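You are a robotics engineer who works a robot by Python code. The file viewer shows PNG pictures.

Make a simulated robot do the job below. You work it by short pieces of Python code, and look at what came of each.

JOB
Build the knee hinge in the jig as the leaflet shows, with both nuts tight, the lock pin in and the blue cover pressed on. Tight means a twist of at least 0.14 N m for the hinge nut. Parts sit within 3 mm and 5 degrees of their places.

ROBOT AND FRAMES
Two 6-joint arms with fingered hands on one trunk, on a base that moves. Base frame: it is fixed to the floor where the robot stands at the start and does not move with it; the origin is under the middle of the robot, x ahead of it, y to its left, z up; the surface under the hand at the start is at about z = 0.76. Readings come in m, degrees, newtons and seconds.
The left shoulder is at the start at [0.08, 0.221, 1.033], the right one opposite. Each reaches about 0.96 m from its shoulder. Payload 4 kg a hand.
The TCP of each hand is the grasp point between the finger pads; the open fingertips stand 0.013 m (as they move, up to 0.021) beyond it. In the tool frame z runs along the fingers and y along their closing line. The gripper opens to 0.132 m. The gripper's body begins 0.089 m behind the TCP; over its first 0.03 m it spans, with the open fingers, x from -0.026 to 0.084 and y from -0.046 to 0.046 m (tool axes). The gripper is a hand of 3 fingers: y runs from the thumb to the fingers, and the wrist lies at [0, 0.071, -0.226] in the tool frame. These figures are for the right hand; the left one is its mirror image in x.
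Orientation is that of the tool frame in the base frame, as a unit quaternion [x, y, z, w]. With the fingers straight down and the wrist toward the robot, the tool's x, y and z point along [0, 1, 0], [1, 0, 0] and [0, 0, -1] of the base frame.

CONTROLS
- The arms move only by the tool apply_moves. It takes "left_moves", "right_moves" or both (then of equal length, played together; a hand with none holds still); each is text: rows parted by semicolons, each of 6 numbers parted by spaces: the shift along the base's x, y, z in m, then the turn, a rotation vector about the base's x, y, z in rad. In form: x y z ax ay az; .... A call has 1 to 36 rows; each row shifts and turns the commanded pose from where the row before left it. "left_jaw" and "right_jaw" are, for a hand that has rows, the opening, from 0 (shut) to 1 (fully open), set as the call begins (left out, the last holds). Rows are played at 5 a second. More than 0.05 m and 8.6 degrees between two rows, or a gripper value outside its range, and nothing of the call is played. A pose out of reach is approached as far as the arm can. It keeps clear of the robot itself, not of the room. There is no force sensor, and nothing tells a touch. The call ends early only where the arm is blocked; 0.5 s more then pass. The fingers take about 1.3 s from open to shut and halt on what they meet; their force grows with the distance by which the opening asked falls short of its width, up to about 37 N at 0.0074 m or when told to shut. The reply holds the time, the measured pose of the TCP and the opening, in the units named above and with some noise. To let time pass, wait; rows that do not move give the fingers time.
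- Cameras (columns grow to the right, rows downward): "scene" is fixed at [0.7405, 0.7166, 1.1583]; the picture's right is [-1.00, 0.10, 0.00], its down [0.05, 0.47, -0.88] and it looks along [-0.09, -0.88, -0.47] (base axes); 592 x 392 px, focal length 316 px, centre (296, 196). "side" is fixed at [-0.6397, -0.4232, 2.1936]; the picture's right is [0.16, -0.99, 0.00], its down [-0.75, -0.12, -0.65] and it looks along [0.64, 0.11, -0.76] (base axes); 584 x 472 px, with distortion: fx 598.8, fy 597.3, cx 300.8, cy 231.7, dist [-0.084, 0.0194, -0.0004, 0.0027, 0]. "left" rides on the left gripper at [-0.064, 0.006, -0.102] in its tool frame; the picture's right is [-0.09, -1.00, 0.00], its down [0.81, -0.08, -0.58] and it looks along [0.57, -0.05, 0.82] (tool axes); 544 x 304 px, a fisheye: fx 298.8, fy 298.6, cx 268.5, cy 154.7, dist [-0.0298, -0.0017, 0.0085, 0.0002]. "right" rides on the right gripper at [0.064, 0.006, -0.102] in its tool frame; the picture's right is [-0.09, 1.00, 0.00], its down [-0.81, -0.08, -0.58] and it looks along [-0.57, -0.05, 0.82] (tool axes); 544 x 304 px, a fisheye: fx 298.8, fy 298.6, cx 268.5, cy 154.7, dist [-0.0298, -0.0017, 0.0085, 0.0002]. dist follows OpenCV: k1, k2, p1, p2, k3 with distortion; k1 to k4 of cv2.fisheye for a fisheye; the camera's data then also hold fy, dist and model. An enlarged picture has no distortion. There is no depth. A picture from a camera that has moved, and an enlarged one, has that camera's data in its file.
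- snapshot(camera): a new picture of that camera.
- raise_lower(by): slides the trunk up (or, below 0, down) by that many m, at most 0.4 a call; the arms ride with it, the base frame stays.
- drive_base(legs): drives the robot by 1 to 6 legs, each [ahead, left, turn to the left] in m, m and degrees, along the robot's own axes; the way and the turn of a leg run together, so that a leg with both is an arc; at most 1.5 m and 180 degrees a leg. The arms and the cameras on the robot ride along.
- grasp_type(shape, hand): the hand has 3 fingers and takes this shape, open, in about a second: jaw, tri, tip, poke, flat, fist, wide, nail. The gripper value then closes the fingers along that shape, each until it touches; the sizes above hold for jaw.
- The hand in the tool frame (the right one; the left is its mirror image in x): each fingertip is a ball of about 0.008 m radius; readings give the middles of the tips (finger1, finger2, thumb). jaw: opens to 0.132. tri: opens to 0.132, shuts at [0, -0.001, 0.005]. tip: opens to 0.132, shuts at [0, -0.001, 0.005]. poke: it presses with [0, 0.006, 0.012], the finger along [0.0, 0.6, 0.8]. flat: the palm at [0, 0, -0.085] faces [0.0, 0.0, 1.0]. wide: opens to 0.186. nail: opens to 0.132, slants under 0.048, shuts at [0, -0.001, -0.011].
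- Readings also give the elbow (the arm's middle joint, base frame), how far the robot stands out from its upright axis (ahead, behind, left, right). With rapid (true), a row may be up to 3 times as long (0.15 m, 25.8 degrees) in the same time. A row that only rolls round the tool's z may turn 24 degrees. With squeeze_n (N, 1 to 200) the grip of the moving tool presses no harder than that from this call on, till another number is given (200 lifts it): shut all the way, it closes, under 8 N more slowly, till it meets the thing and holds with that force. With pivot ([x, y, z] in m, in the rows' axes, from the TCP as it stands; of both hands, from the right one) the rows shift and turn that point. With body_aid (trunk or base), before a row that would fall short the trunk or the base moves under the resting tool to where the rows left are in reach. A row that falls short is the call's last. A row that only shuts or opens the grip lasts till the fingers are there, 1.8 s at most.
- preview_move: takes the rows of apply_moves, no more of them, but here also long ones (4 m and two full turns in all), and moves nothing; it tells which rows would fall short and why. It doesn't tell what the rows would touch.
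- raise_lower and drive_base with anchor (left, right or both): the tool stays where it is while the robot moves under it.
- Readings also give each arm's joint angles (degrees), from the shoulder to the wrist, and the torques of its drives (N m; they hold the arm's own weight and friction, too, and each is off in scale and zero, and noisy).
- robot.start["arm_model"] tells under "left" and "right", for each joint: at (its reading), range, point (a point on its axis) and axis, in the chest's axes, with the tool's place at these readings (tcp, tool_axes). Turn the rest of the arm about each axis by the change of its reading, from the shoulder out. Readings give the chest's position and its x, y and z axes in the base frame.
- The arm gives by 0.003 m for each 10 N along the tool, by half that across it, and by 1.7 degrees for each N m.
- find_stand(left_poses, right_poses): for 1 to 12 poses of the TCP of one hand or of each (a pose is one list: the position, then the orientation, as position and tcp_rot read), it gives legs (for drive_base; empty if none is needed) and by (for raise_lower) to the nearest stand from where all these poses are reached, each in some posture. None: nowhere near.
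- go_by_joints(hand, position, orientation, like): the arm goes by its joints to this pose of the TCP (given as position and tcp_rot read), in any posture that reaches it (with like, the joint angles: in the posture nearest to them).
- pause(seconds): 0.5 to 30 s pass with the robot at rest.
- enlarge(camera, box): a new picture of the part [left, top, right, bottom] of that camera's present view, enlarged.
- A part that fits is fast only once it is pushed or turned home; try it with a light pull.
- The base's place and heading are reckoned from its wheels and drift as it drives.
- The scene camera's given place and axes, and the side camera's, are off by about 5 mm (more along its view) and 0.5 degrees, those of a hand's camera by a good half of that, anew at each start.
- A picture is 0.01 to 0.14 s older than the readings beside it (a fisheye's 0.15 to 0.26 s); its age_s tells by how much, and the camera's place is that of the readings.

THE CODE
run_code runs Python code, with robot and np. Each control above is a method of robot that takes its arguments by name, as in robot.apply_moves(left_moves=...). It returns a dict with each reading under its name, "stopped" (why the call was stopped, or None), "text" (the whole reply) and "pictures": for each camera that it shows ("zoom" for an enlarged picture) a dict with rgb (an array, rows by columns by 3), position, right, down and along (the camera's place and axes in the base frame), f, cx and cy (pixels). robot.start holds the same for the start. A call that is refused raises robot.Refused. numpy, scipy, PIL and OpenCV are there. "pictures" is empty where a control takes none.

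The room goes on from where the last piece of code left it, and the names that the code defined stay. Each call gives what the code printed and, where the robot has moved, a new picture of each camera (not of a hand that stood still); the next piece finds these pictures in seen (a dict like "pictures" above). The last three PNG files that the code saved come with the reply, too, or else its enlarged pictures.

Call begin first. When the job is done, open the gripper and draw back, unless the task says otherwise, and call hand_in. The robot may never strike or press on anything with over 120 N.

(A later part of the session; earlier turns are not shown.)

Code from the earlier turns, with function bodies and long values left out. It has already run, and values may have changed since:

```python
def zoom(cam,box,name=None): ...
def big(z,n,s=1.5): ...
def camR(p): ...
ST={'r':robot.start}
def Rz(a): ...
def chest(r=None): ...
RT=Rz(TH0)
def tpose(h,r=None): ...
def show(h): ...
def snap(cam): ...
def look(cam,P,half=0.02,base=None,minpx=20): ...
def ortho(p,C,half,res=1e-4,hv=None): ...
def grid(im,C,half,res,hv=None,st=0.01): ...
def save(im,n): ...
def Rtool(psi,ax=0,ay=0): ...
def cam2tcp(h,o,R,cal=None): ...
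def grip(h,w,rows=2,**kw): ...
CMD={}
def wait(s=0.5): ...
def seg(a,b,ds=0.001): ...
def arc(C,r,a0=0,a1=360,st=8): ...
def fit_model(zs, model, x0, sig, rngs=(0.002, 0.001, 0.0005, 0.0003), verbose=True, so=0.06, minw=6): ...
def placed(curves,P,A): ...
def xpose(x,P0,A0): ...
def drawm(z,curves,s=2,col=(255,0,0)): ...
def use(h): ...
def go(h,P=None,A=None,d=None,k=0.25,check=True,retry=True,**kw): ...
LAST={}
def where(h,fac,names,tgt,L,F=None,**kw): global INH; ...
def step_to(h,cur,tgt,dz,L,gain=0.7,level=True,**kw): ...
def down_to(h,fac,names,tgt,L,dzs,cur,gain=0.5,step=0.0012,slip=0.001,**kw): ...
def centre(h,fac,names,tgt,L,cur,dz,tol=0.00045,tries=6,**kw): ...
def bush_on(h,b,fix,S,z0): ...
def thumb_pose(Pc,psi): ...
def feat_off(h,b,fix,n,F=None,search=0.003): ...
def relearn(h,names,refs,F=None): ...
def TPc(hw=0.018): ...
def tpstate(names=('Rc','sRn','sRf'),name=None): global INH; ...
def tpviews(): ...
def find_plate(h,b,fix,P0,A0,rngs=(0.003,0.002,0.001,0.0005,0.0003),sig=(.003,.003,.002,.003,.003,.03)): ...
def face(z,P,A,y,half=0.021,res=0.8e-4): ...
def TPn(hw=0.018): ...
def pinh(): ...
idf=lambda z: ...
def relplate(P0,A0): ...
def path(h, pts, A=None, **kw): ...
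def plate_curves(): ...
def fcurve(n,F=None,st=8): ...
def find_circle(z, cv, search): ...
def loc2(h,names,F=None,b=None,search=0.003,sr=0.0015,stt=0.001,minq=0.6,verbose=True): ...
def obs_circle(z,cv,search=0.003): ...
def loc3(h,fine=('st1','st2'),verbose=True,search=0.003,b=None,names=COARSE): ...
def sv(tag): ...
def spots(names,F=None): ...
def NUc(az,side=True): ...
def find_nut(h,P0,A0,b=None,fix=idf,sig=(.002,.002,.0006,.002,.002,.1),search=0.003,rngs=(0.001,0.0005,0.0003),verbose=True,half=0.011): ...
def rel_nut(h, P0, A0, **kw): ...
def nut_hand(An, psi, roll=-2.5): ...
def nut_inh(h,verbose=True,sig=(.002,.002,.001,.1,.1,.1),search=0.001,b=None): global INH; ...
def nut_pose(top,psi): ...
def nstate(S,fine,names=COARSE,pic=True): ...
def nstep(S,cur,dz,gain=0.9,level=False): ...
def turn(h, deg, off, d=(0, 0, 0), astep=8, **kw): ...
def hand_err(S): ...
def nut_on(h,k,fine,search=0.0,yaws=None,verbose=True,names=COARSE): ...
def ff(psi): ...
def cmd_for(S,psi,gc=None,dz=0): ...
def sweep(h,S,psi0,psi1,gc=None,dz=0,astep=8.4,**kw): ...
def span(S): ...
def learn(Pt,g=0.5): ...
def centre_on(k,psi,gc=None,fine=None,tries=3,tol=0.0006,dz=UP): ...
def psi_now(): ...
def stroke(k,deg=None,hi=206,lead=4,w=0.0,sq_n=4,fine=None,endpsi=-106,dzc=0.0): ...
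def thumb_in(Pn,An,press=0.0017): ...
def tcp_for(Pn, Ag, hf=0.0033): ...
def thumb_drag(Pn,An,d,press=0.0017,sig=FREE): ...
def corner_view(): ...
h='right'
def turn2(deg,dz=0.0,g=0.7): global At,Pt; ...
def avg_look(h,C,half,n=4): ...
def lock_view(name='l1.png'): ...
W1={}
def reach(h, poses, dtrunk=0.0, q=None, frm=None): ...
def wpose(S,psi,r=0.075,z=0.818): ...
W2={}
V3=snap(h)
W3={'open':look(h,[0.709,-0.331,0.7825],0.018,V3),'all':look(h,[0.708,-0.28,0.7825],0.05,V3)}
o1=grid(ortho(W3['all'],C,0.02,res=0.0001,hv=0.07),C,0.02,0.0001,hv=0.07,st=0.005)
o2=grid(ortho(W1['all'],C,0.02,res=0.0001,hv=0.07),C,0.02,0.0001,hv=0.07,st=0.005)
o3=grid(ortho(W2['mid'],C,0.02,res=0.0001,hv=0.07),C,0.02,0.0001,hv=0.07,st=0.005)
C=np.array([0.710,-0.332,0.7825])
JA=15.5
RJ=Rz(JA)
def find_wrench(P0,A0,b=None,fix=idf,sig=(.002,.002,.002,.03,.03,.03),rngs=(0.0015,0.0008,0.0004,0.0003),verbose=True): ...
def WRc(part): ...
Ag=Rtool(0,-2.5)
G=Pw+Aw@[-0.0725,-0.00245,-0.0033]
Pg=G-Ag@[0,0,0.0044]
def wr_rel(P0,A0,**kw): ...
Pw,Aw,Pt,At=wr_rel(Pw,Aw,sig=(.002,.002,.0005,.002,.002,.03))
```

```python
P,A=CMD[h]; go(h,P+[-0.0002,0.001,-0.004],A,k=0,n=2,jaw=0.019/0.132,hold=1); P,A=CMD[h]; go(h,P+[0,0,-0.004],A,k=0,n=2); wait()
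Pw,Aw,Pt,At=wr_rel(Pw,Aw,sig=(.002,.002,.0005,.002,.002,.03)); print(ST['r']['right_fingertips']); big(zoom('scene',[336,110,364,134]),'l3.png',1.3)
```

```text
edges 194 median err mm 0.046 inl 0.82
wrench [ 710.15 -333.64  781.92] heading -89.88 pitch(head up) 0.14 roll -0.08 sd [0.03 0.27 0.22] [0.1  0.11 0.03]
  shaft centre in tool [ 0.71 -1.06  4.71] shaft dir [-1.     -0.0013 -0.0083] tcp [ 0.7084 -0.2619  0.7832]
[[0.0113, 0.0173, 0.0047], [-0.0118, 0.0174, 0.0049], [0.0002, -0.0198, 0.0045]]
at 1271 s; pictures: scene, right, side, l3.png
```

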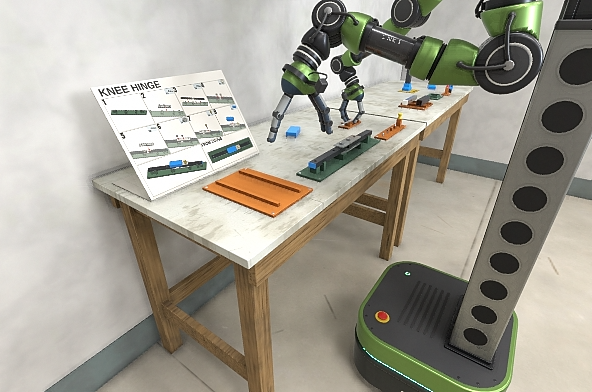

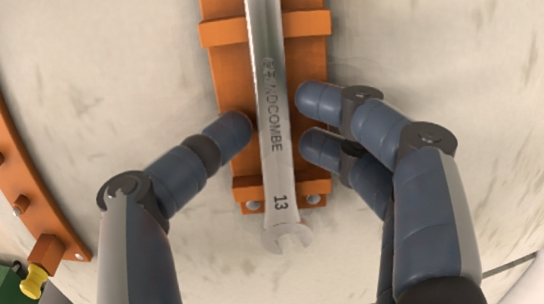

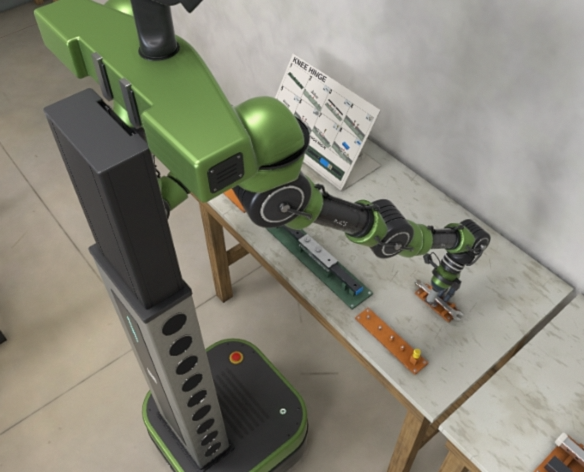

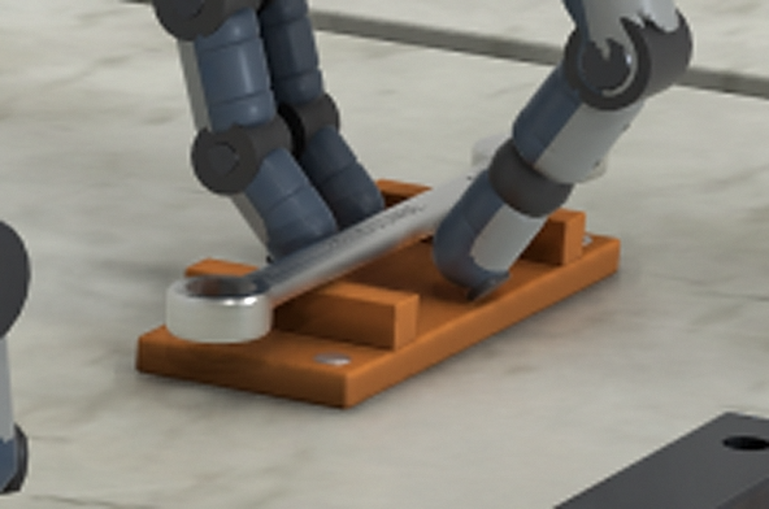

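```python
PICKW=(CMD[h][0].copy(),CMD[h][1].copy(),Pt.copy(),At.copy())
grip(h,0.0,rows=4,squeeze_n=10); wait(); print(ST['r']['right_fingertips'],ST['r']['right_width'])
Pw,Aw,Pt,At=wr_rel(Pw,Aw,sig=(.002,.002,.0005,.005,.005,.03))
P,A=CMD[h]; path(h,[(P+[0,0,0.004],3)]); wait(); print(ST['r']['right_fingertips'],ST['r']['right_width'])
Pw,Aw,Pt,At=wr_rel(Pw+[0,0,0.004],Aw,sig=(.002,.002,.002,.02,.05,.03)); INW=(At.T@(Pw-Pt),At.T@Aw); save(LAST['img'],'l1.png'); big(zoom('scene',[336,110,364,134]),'l3.png',1.3)
```

```text
[[0.0118, 0.0068, 0.0035], [-0.0125, 0.0072, 0.0041], [-0.0001, -0.0057, 0.0021]] 0.0033
edges 68 median err mm 0.131 inl 0.46
wrench [ 709.15 -332.88  781.86] heading -90.82 pitch(head up) 0.16 roll -0.08 sd [0.1  0.52 0.41] [0.26 0.29 0.08]
  shaft centre in tool [0.86 0.47 2.57] shaft dir [-0.9998 -0.0169 -0.0102] tcp [ 0.7072 -0.2612  0.7809]
[[0.0118, 0.0064, 0.0042], [-0.0125, 0.0072, 0.0041], [-0.0001, -0.0057, 0.0021]] 0.0026
edges 74 median err mm 0.162 inl 0.43
wrench [ 709.58 -333.88  785.18] heading -90.87 pitch(head up) 1.60 roll -2.34 sd [0.17 0.82 0.68] [0.62 2.12 0.11]
  shaft centre in tool [ 1.19 -0.32  5.96] shaft dir [-0.9993 -0.0185 -0.0339] tcp [ 0.7082 -0.2627  0.7859]
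at 1275 s; pictures: scene, right, side, l1.png, l3.png
```

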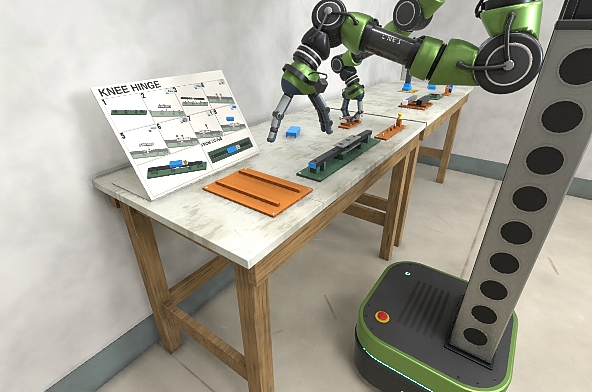

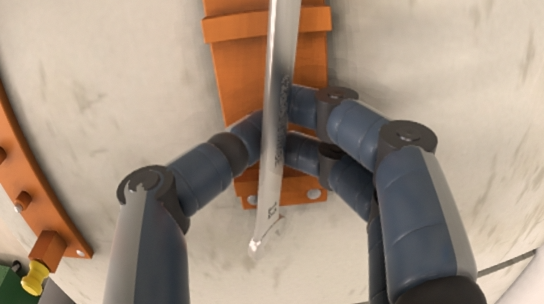

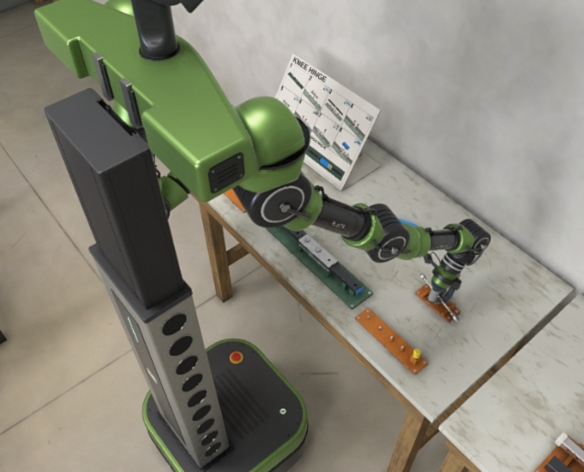

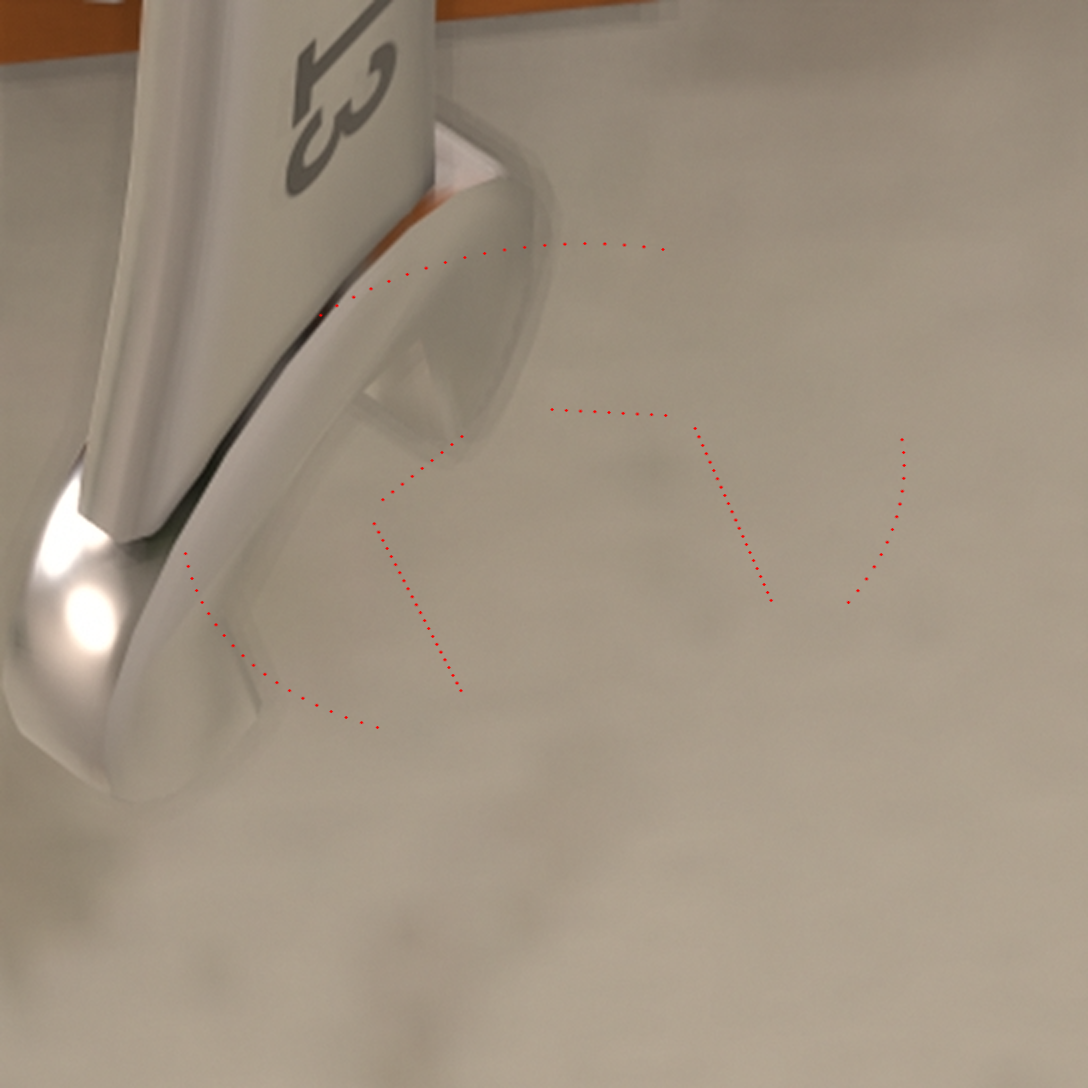

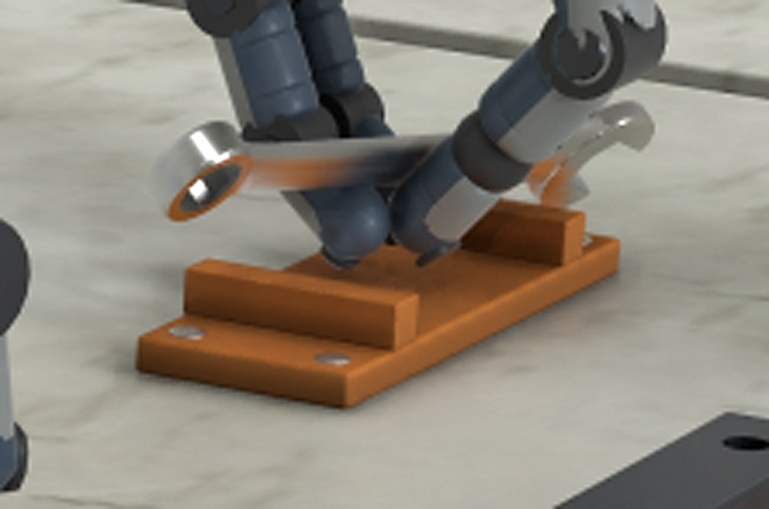

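```python
show(h); print(CMD[h][0]); print(ST['r']['text'])
big(zoom('side',[405,265,475,335]),'l1.png',1.5); big(zoom(h,[200,20,360,280]),'l2.png',1.6); big(zoom('scene',[339,112,363,130]),'l3.png',1.6)
```

```text
right P [ 0.7075 -0.2617  0.786 ] psi 0.28 z-axis [ 0.0392  0.0042 -0.9992] w 0.0026 q [13.1, 37.9, 0.0, 28.3, -7.8, -103.1, -12.1] t 1274.6
[ 0.7073 -0.2598  0.7876]
time: 1274.6
left_position: [0.6524, -0.012, 0.9317]
left_tcp_rot: [0.837, -0.547, 0.003, 0.0]
left_width: 0.1317
left_shape: jaw
left_fingertips: [[-0.0121, 0.0736, 0.0048], [0.0116, 0.0737, 0.0047], [0.0, -0.0749, 0.0045]]
left_joint angles: [11.8, -18.7, 0.0, 125.7, -31.0, -80.9, -129.7]
left_joint torques: [3.4, 2.15, 0.63, 9.68, -0.71, 0.44, -0.28]
left_elbow: [0.2883, 0.1235, 1.0905]
right_position: [0.3623, -0.6617, 0.786]
right_tcp_rot: [0.909, 0.417, 0.01, 0.017]
right_width: 0.0026
right_shape: tri
right_fingertips: [[0.0118, 0.0064, 0.0042], [-0.0125, 0.0072, 0.0041], [-0.0001, -0.0057, 0.0021]]
right_joint angles: [13.1, 37.9, 0.0, 28.3, -7.8, -103.1, -12.1]
right_joint torques: [-0.13, 19.58, 0.85, 5.78, -0.18, -0.58, -0.18]
right_elbow: [0.23, -0.4616, 1.1879]
trunk travel left (down, up): [-0.714, 0.126]
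robot x, y, heading: [0.157, -0.0314, -40.2]
stands out: [0.686, 0.29, 0.418, 0.394]
chest position: [0.1598, -0.035, 1.4597]
chest axes: [[0.7613, -0.6484, -0.0022], [0.6484, 0.7613, 0.0003], [0.0014, -0.0017, 1.0]]
at 1275 s; pictures: l1.png, l2.png, l3.png
```

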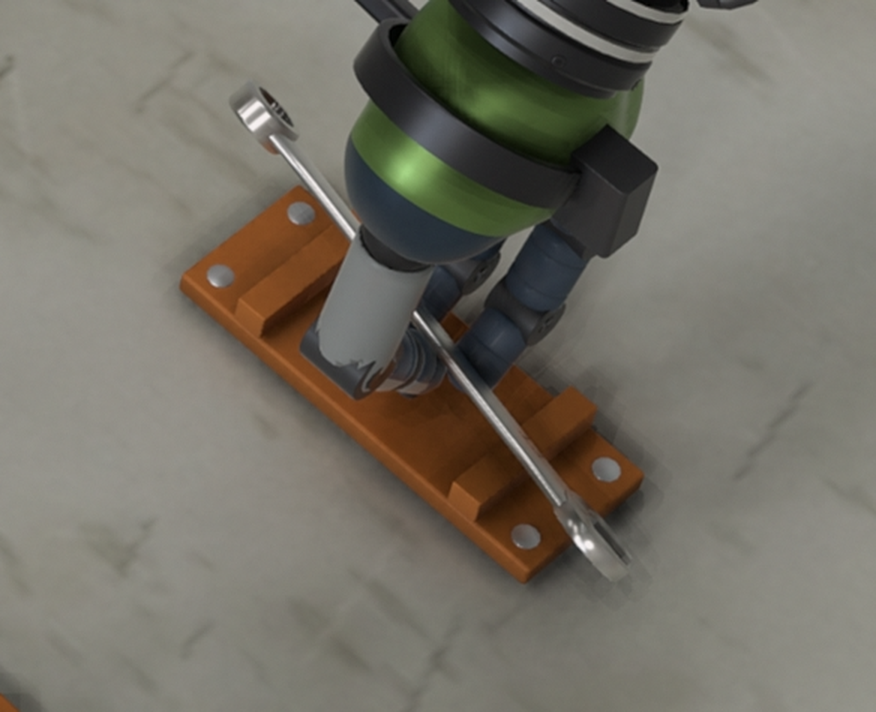

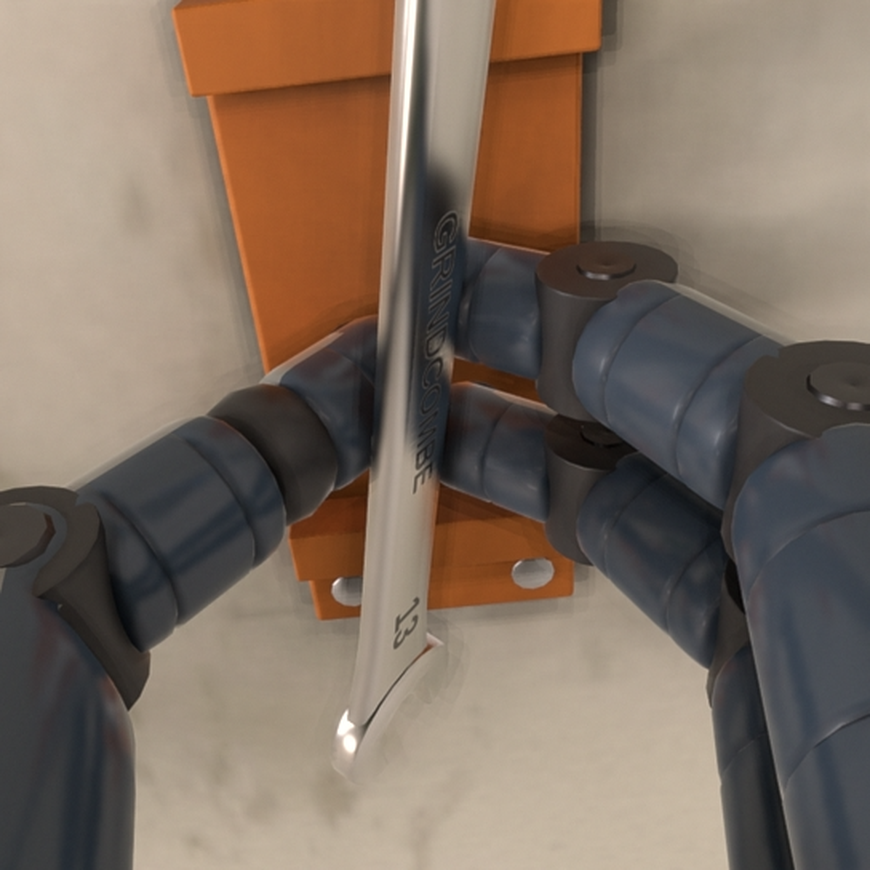

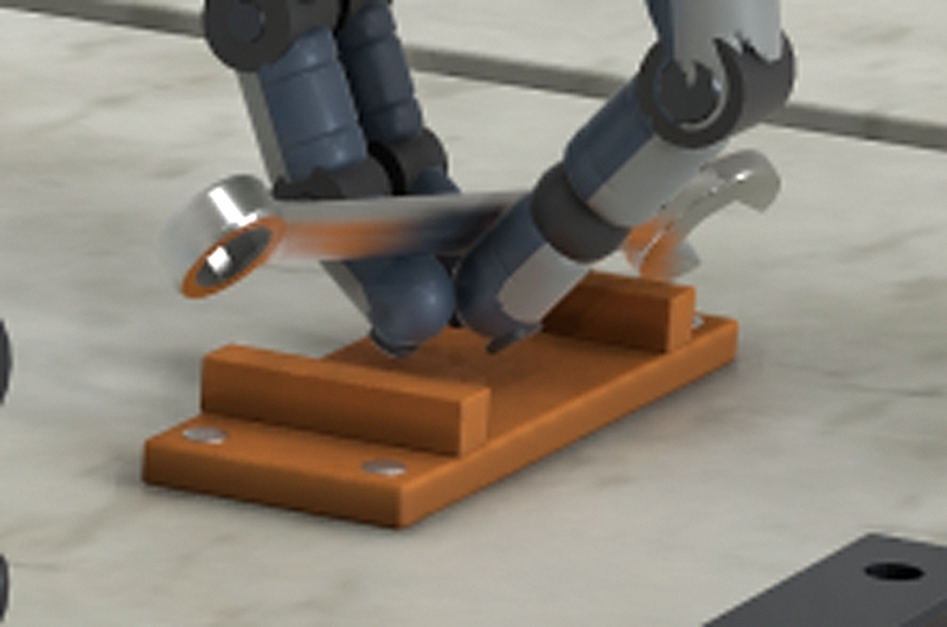

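```python
P,A=CMD[h]; path(h,[(P+[0,0,-0.002],2)]); wait(); show(h); print(RT.T@chest()[0])
ims=[]
for w in [0.007,0.011,0.015]:
    grip(h,w,rows=2); wait(); print(ST['r']['right_width'],tpose(h)[0],chest()[0][2]); ims.append(zoom('scene',[339,112,363,130])['rgb'])
save(np.vstack(ims),'l1.png')
```

```text
right P [ 0.7082 -0.261   0.784 ] psi 0.28 z-axis [ 0.0392  0.0042 -0.9992] w 0.0026 q [13.1, 38.8, 0.0, 26.1, -7.7, -101.9, -11.9] t 1275.7
[0.1436 0.0784 1.4597]
0.0072 [ 0.7082 -0.261   0.784 ] 1.4597
0.0098 [ 0.7082 -0.261   0.784 ] 1.4597
0.0155 [ 0.7082 -0.261   0.7842] 1.4597
at 1280 s; pictures: scene, right, side, l1.png
```

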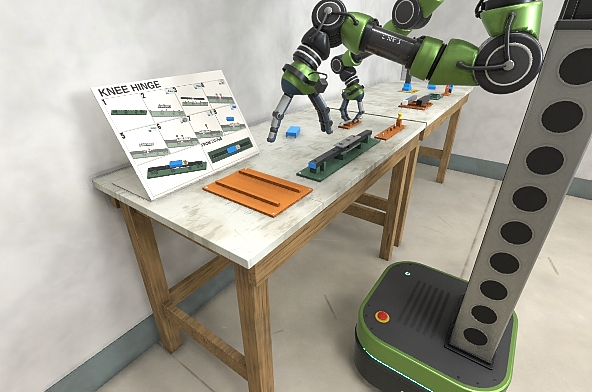

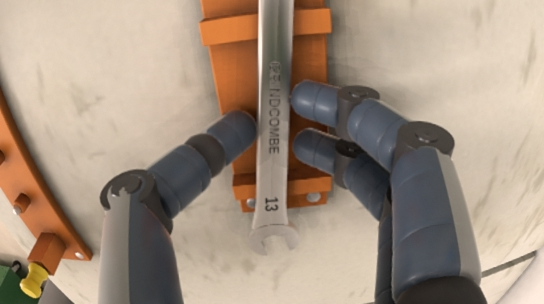

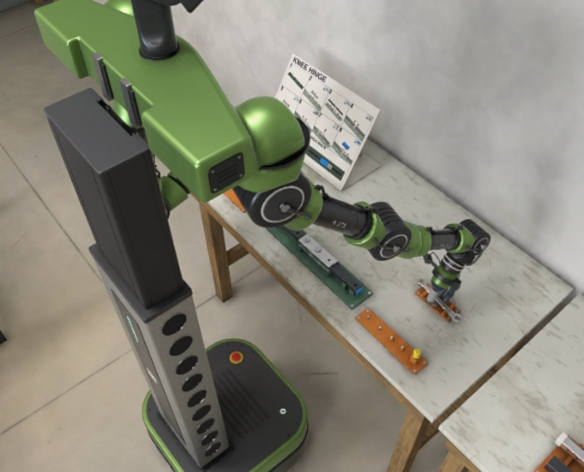

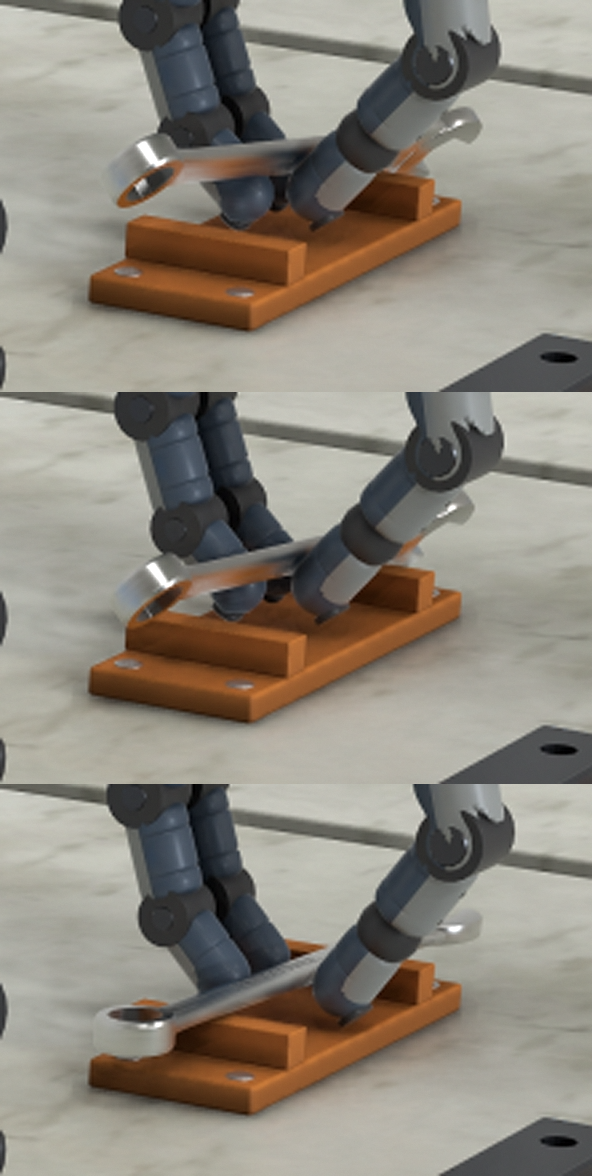

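```python
grip(h,0.020,rows=2); wait()
b=snap(h); z=look(h,[0.706,-0.29,0.7817],0.055,b); C=np.array([0.706,-0.285,0.7817]); save(grid(ortho(z,C,0.025,res=0.0001,hv=0.07),C,0.025,0.0001,hv=0.07,st=0.005),'l2.png')
print(ST['r']['right_fingertips'])
```

```text
[[0.012, 0.0185, 0.0048], [-0.0117, 0.0185, 0.0052], [-0.0002, -0.0195, 0.0035]]
at 1281 s; pictures: scene, right, side, l2.png
```

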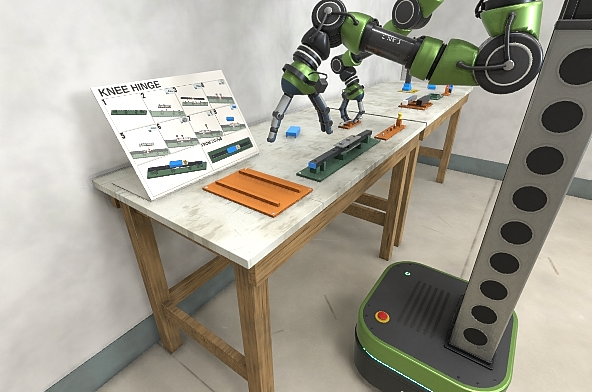

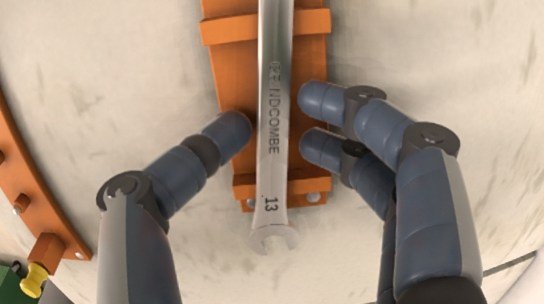

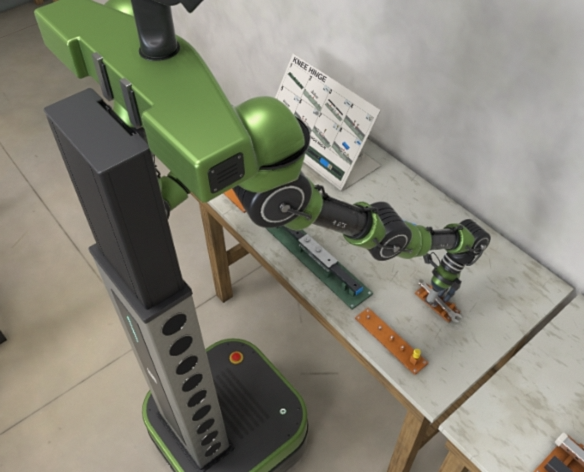

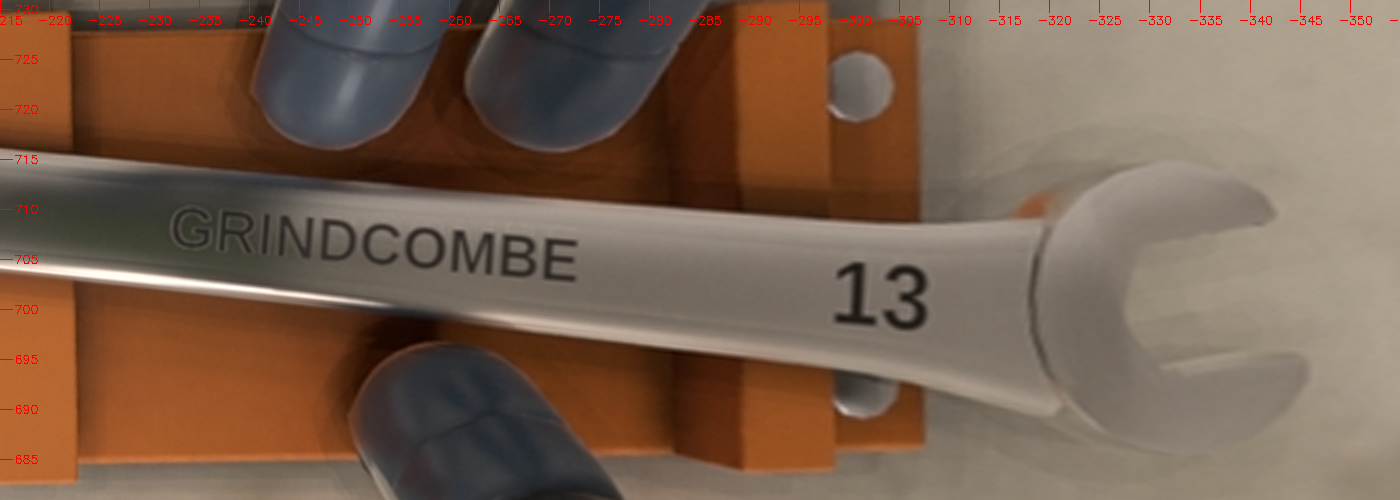

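```python
def wr_rel(P0,A0,**kw):
    P,A=find_wrench(P0,A0,**kw); b=LAST['b']; Pt,At=cam2tcp(h,b['position'],camR(b)); G=P+A@[-0.0725,-0.00245,-0.003]
    print('  shaft centre in tool',(At.T@(G-Pt)*1e3).round(2),'shaft dir',(At.T@A[:,0]).round(4),'normal',(At.T@A[:,2]).round(4),'tcp',Pt,'chest %.4f'%chest()[0][2]); return P,A,Pt,At
Pw,Aw,Pt,At=wr_rel(np.array([0.7008,-0.3346,0.7817]),Rz(-95.6),sig=(.002,.002,.0005,.002,.002,.03))
hd=np.degrees(np.arctan2(Aw[1,0],Aw[0,0])); Ag=Rtool(hd+90,-2.5); G=Pw+Aw@[-0.0725,-0.00245,-0.003]; G[2]=0.7787; Pg=G-Ag@[0,0,0.0044]
go(h,CMD[h][0]+(Pg-Pt),Ag@At.T@CMD[h][1],k=0,n=2); wait()
Pw,Aw,Pt,At=wr_rel(Pw,Aw,sig=(.002,.002,.0005,.002,.002,.03)); print(ST['r']['right_fingertips']); big(zoom('scene',[339,112,363,130]),'l3.png',1.6)
```

```text
edges 193 median err mm 0.051 inl 0.80
wrench [ 700.46 -335.05  781.31] heading -95.79 pitch(head up) 0.04 roll -0.02 sd [0.03 0.27 0.22] [0.11 0.11 0.03]
  shaft centre in tool [-0.94 -1.67  5.09] shaft dir [-0.9946 -0.1037 -0.0097] normal [ 0.0059  0.0372 -0.9993] tcp [ 0.7068 -0.2618  0.7834] chest 1.4597
edges 198 median err mm 0.050 inl 0.71
wrench [ 701.02 -337.02  781.69] heading -95.69 pitch(head up) 0.03 roll -0.05 sd [0.04 0.31 0.26] [0.11 0.11 0.04]
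  shaft centre in tool [-1.35 -0.27  7.07] shaft dir [-1.      0.0025  0.0041] normal [-0.004   0.0471 -0.9989] tcp [ 0.7058 -0.2633  0.7857] chest 1.4597
[[0.012, 0.0185, 0.0048], [-0.0117, 0.0185, 0.0052], [-0.0002, -0.0195, 0.0035]]
at 1283 s; pictures: scene, right, side, l3.png
```

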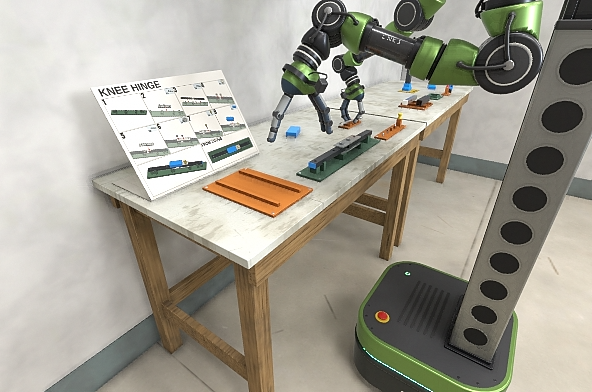

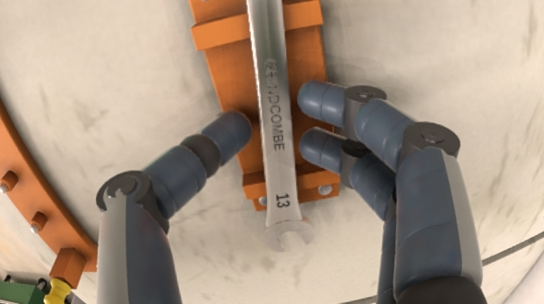

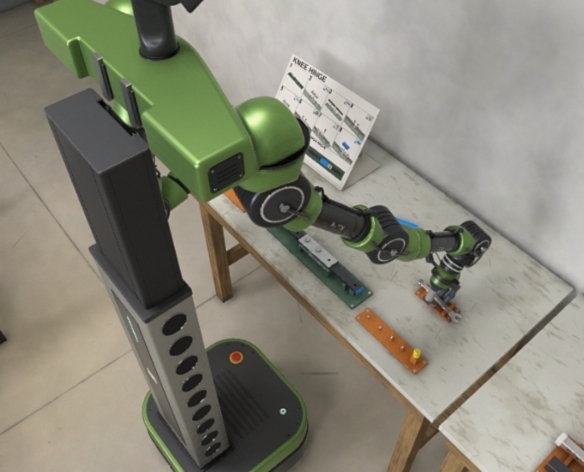

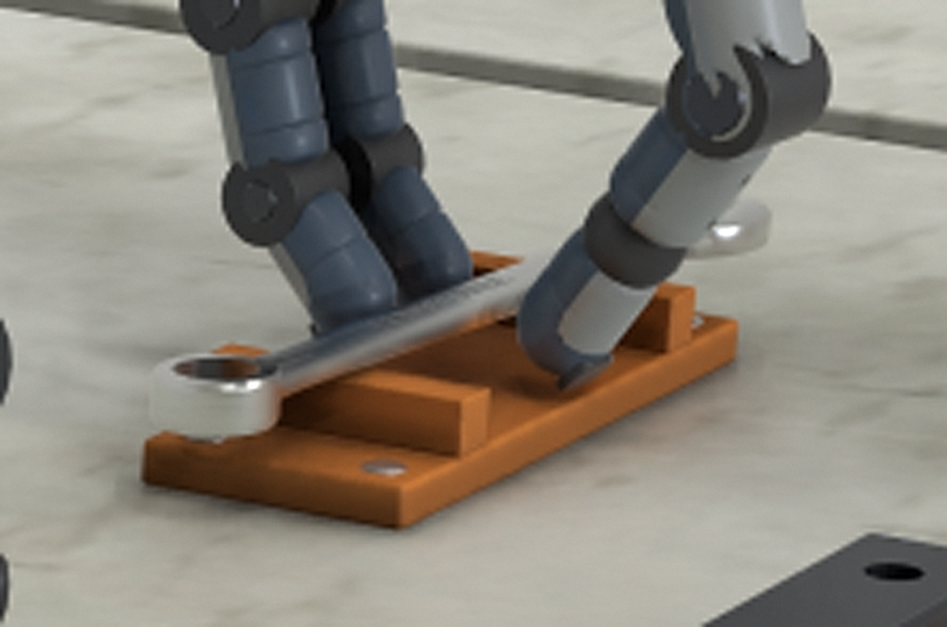

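```python
P,A=CMD[h]; go(h,P+[0,0,-0.0022],A,k=0,n=2); wait(1.0)
Pw,Aw,Pt,At=wr_rel(Pw,Aw,sig=(.002,.002,.0005,.002,.002,.03)); print(ST['r']['right_fingertips'],tpose(h)[0],CMD[h][0]); big(zoom('scene',[339,112,363,130]),'l3.png',1.6)
```

```text
edges 191 median err mm 0.070 inl 0.78
wrench [ 700.68 -335.79  781.32] heading -95.81 pitch(head up) 0.08 roll -0.08 sd [0.04 0.3  0.25] [0.11 0.11 0.03]
  shaft centre in tool [-0.39  0.12  5.02] shaft dir [-1.      0.0015  0.0031] normal [-0.003   0.0434 -0.9991] tcp [ 0.7053 -0.263   0.7832] chest 1.4601
[[0.012, 0.0185, 0.0048], [-0.0117, 0.0185, 0.0052], [-0.0002, -0.0195, 0.0035]] [ 0.7057 -0.262   0.7836] [ 0.7056 -0.2607  0.7831]
at 1284 s; pictures: scene, side, l3.png
```

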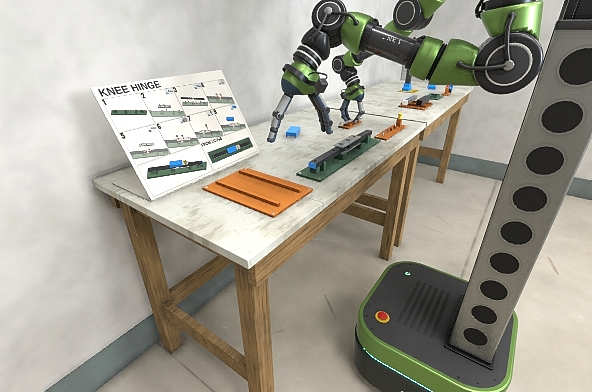

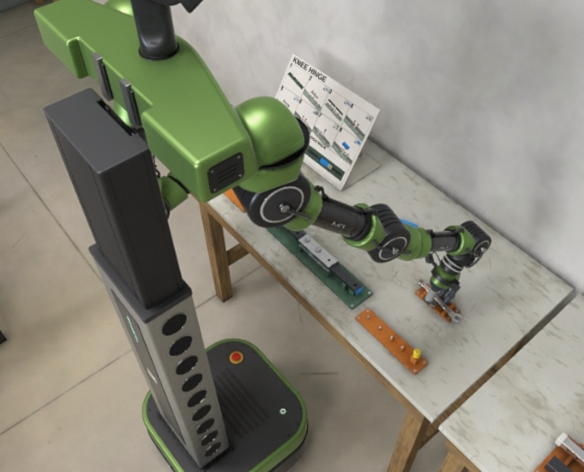

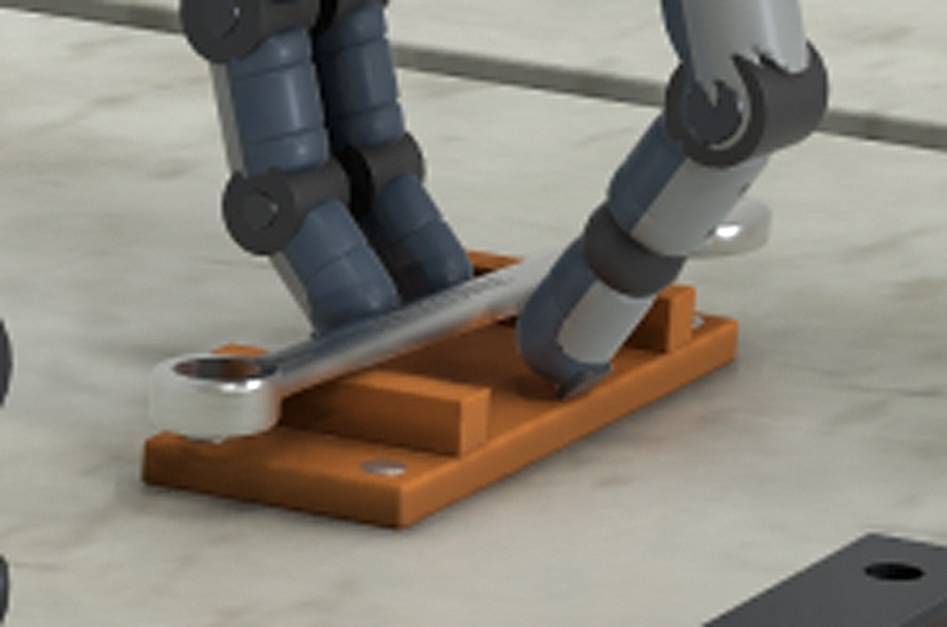

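```python
PICKW=(CMD[h][0].copy(),CMD[h][1].copy(),Pt.copy(),At.copy())
grip(h,0.0105,rows=3,squeeze_n=5); wait(1.0); print(ST['r']['right_fingertips'],ST['r']['right_width'])
Pw,Aw,Pt,At=wr_rel(Pw,Aw,sig=(.002,.002,.0005,.03,.005,.03)); save(LAST['img2'],'l2.png'); big(zoom('scene',[339,112,363,130]),'l3.png',1.6)
```

```text
[[0.0118, 0.0141, 0.0057], [-0.0116, 0.0134, 0.0057], [-0.0004, -0.0143, 0.0027]] 0.0147
edges 193 median err mm 0.060 inl 0.76
wrench [ 700.86 -337.09  781.61] heading -96.05 pitch(head up) 0.42 roll -0.22 sd [0.04 0.29 0.24] [0.27 0.25 0.04]
  shaft centre in tool [-0.55 -0.07  4.22] shaft dir [-1.     -0.0027 -0.0029] normal [ 0.0027  0.0505 -0.9987] tcp [ 0.706  -0.2642  0.7823] chest 1.4601
at 1287 s; pictures: scene, right, side, l2.png, l3.png
```

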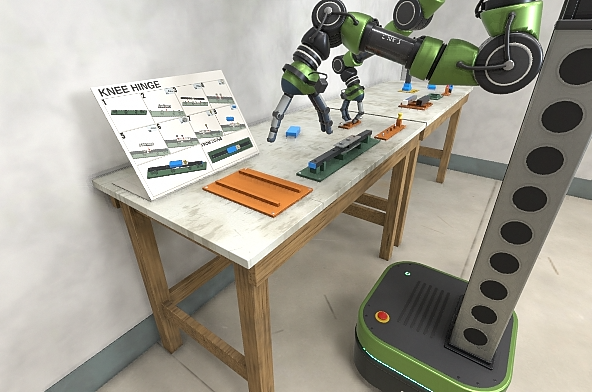

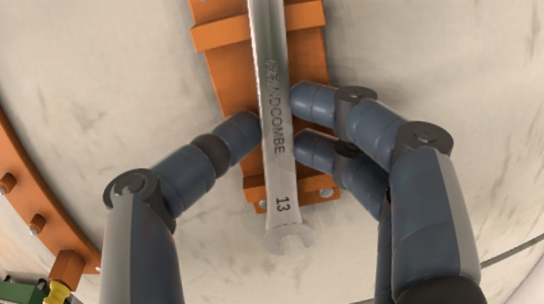

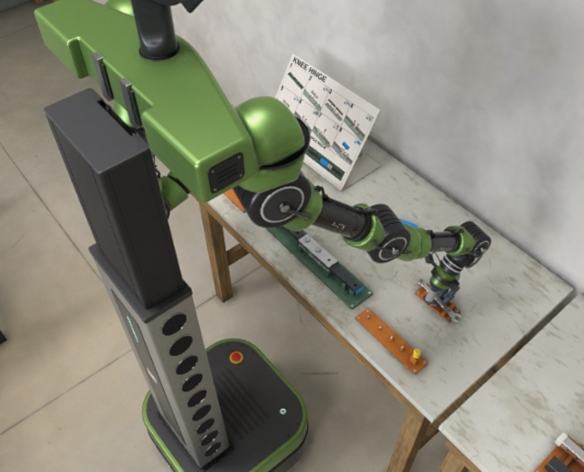

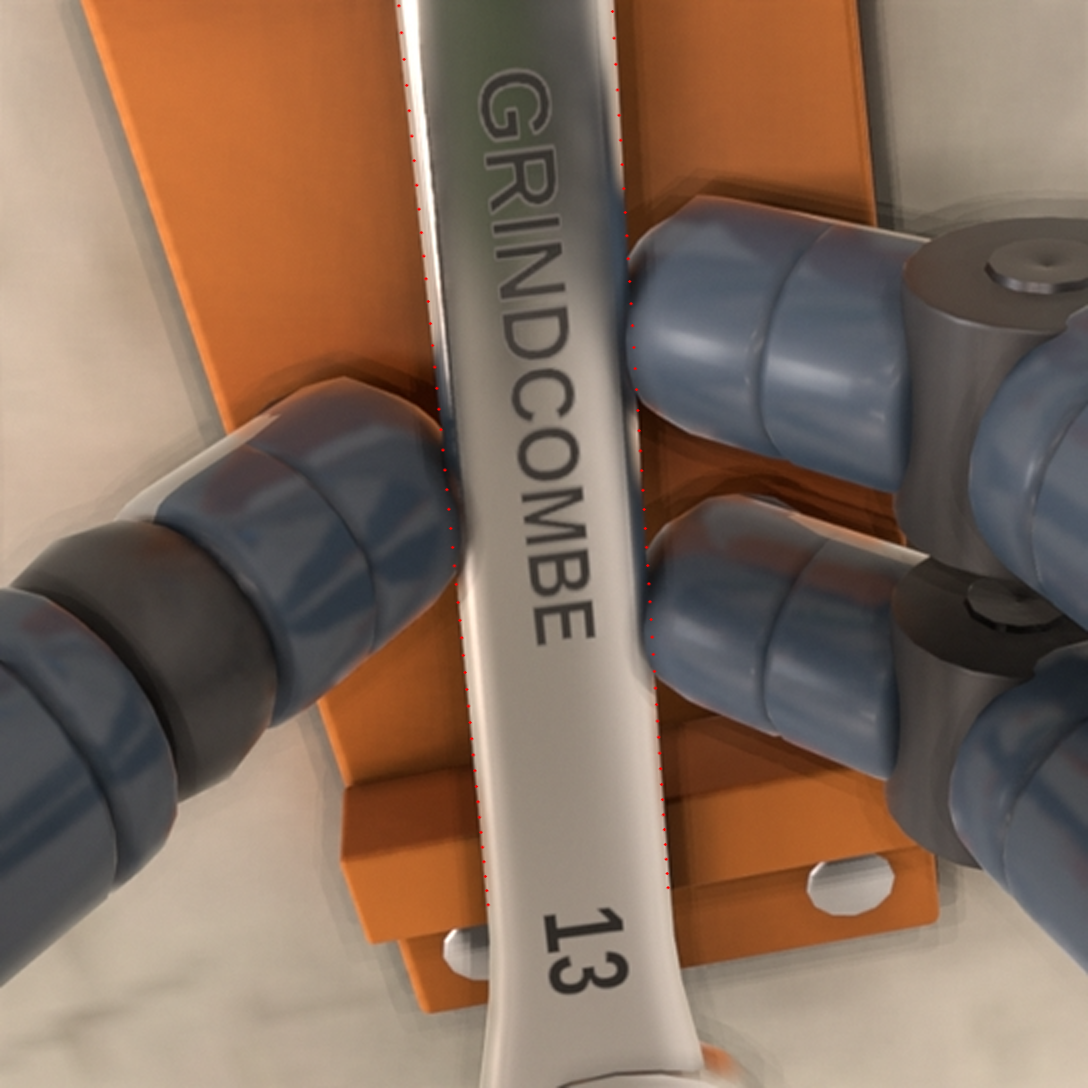

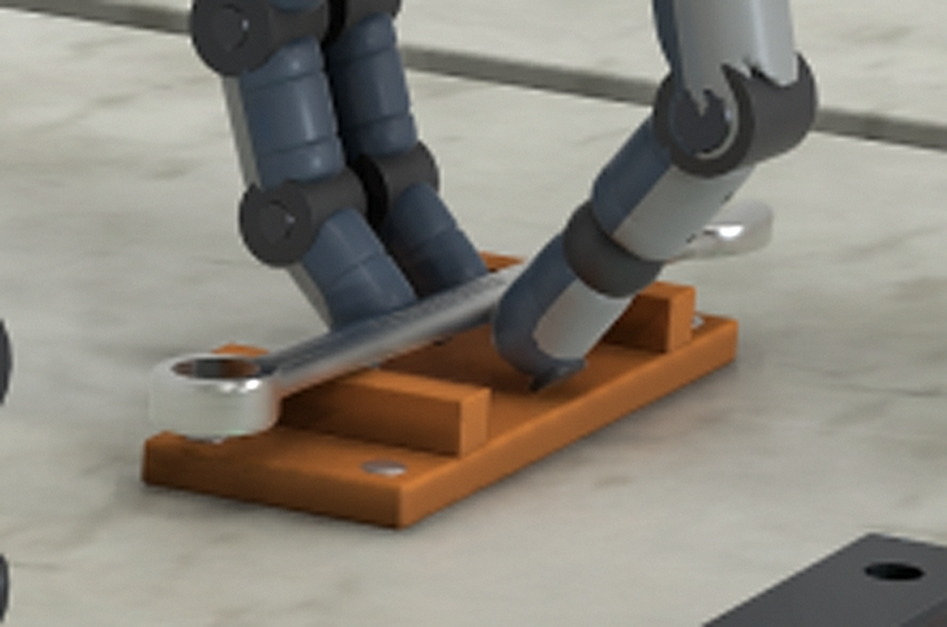

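```python
P,A=CMD[h]; path(h,[(P+[0,0,0.003],3)]); wait(1.0); print(ST['r']['right_fingertips'],ST['r']['right_width'])
Pw,Aw,Pt,At=wr_rel(Pw+[0,0,0.003],Aw,sig=(.002,.002,.002,.03,.08,.03)); INW=(At.T@(Pw-Pt),At.T@Aw); save(LAST['img'],'l1.png'); big(zoom('scene',[339,112,363,130]),'l3.png',1.6)
```

```text
[[0.0118, 0.0141, 0.0057], [-0.0116, 0.0134, 0.0057], [-0.0004, -0.0143, 0.0027]] 0.0146
edges 145 median err mm 0.055 inl 0.79
wrench [ 701.36 -337.69  782.09] heading -95.65 pitch(head up) -1.43 roll 7.23 sd [0.07 0.65 0.58] [0.52 0.9  0.06]
  shaft centre in tool [-1.8   0.09  3.24] shaft dir [-0.9996  0.0028  0.0284] normal [-0.0285 -0.0797 -0.9964] tcp [ 0.7064 -0.2634  0.7838] chest 1.4612
at 1288 s; pictures: scene, side, l1.png, l3.png
```

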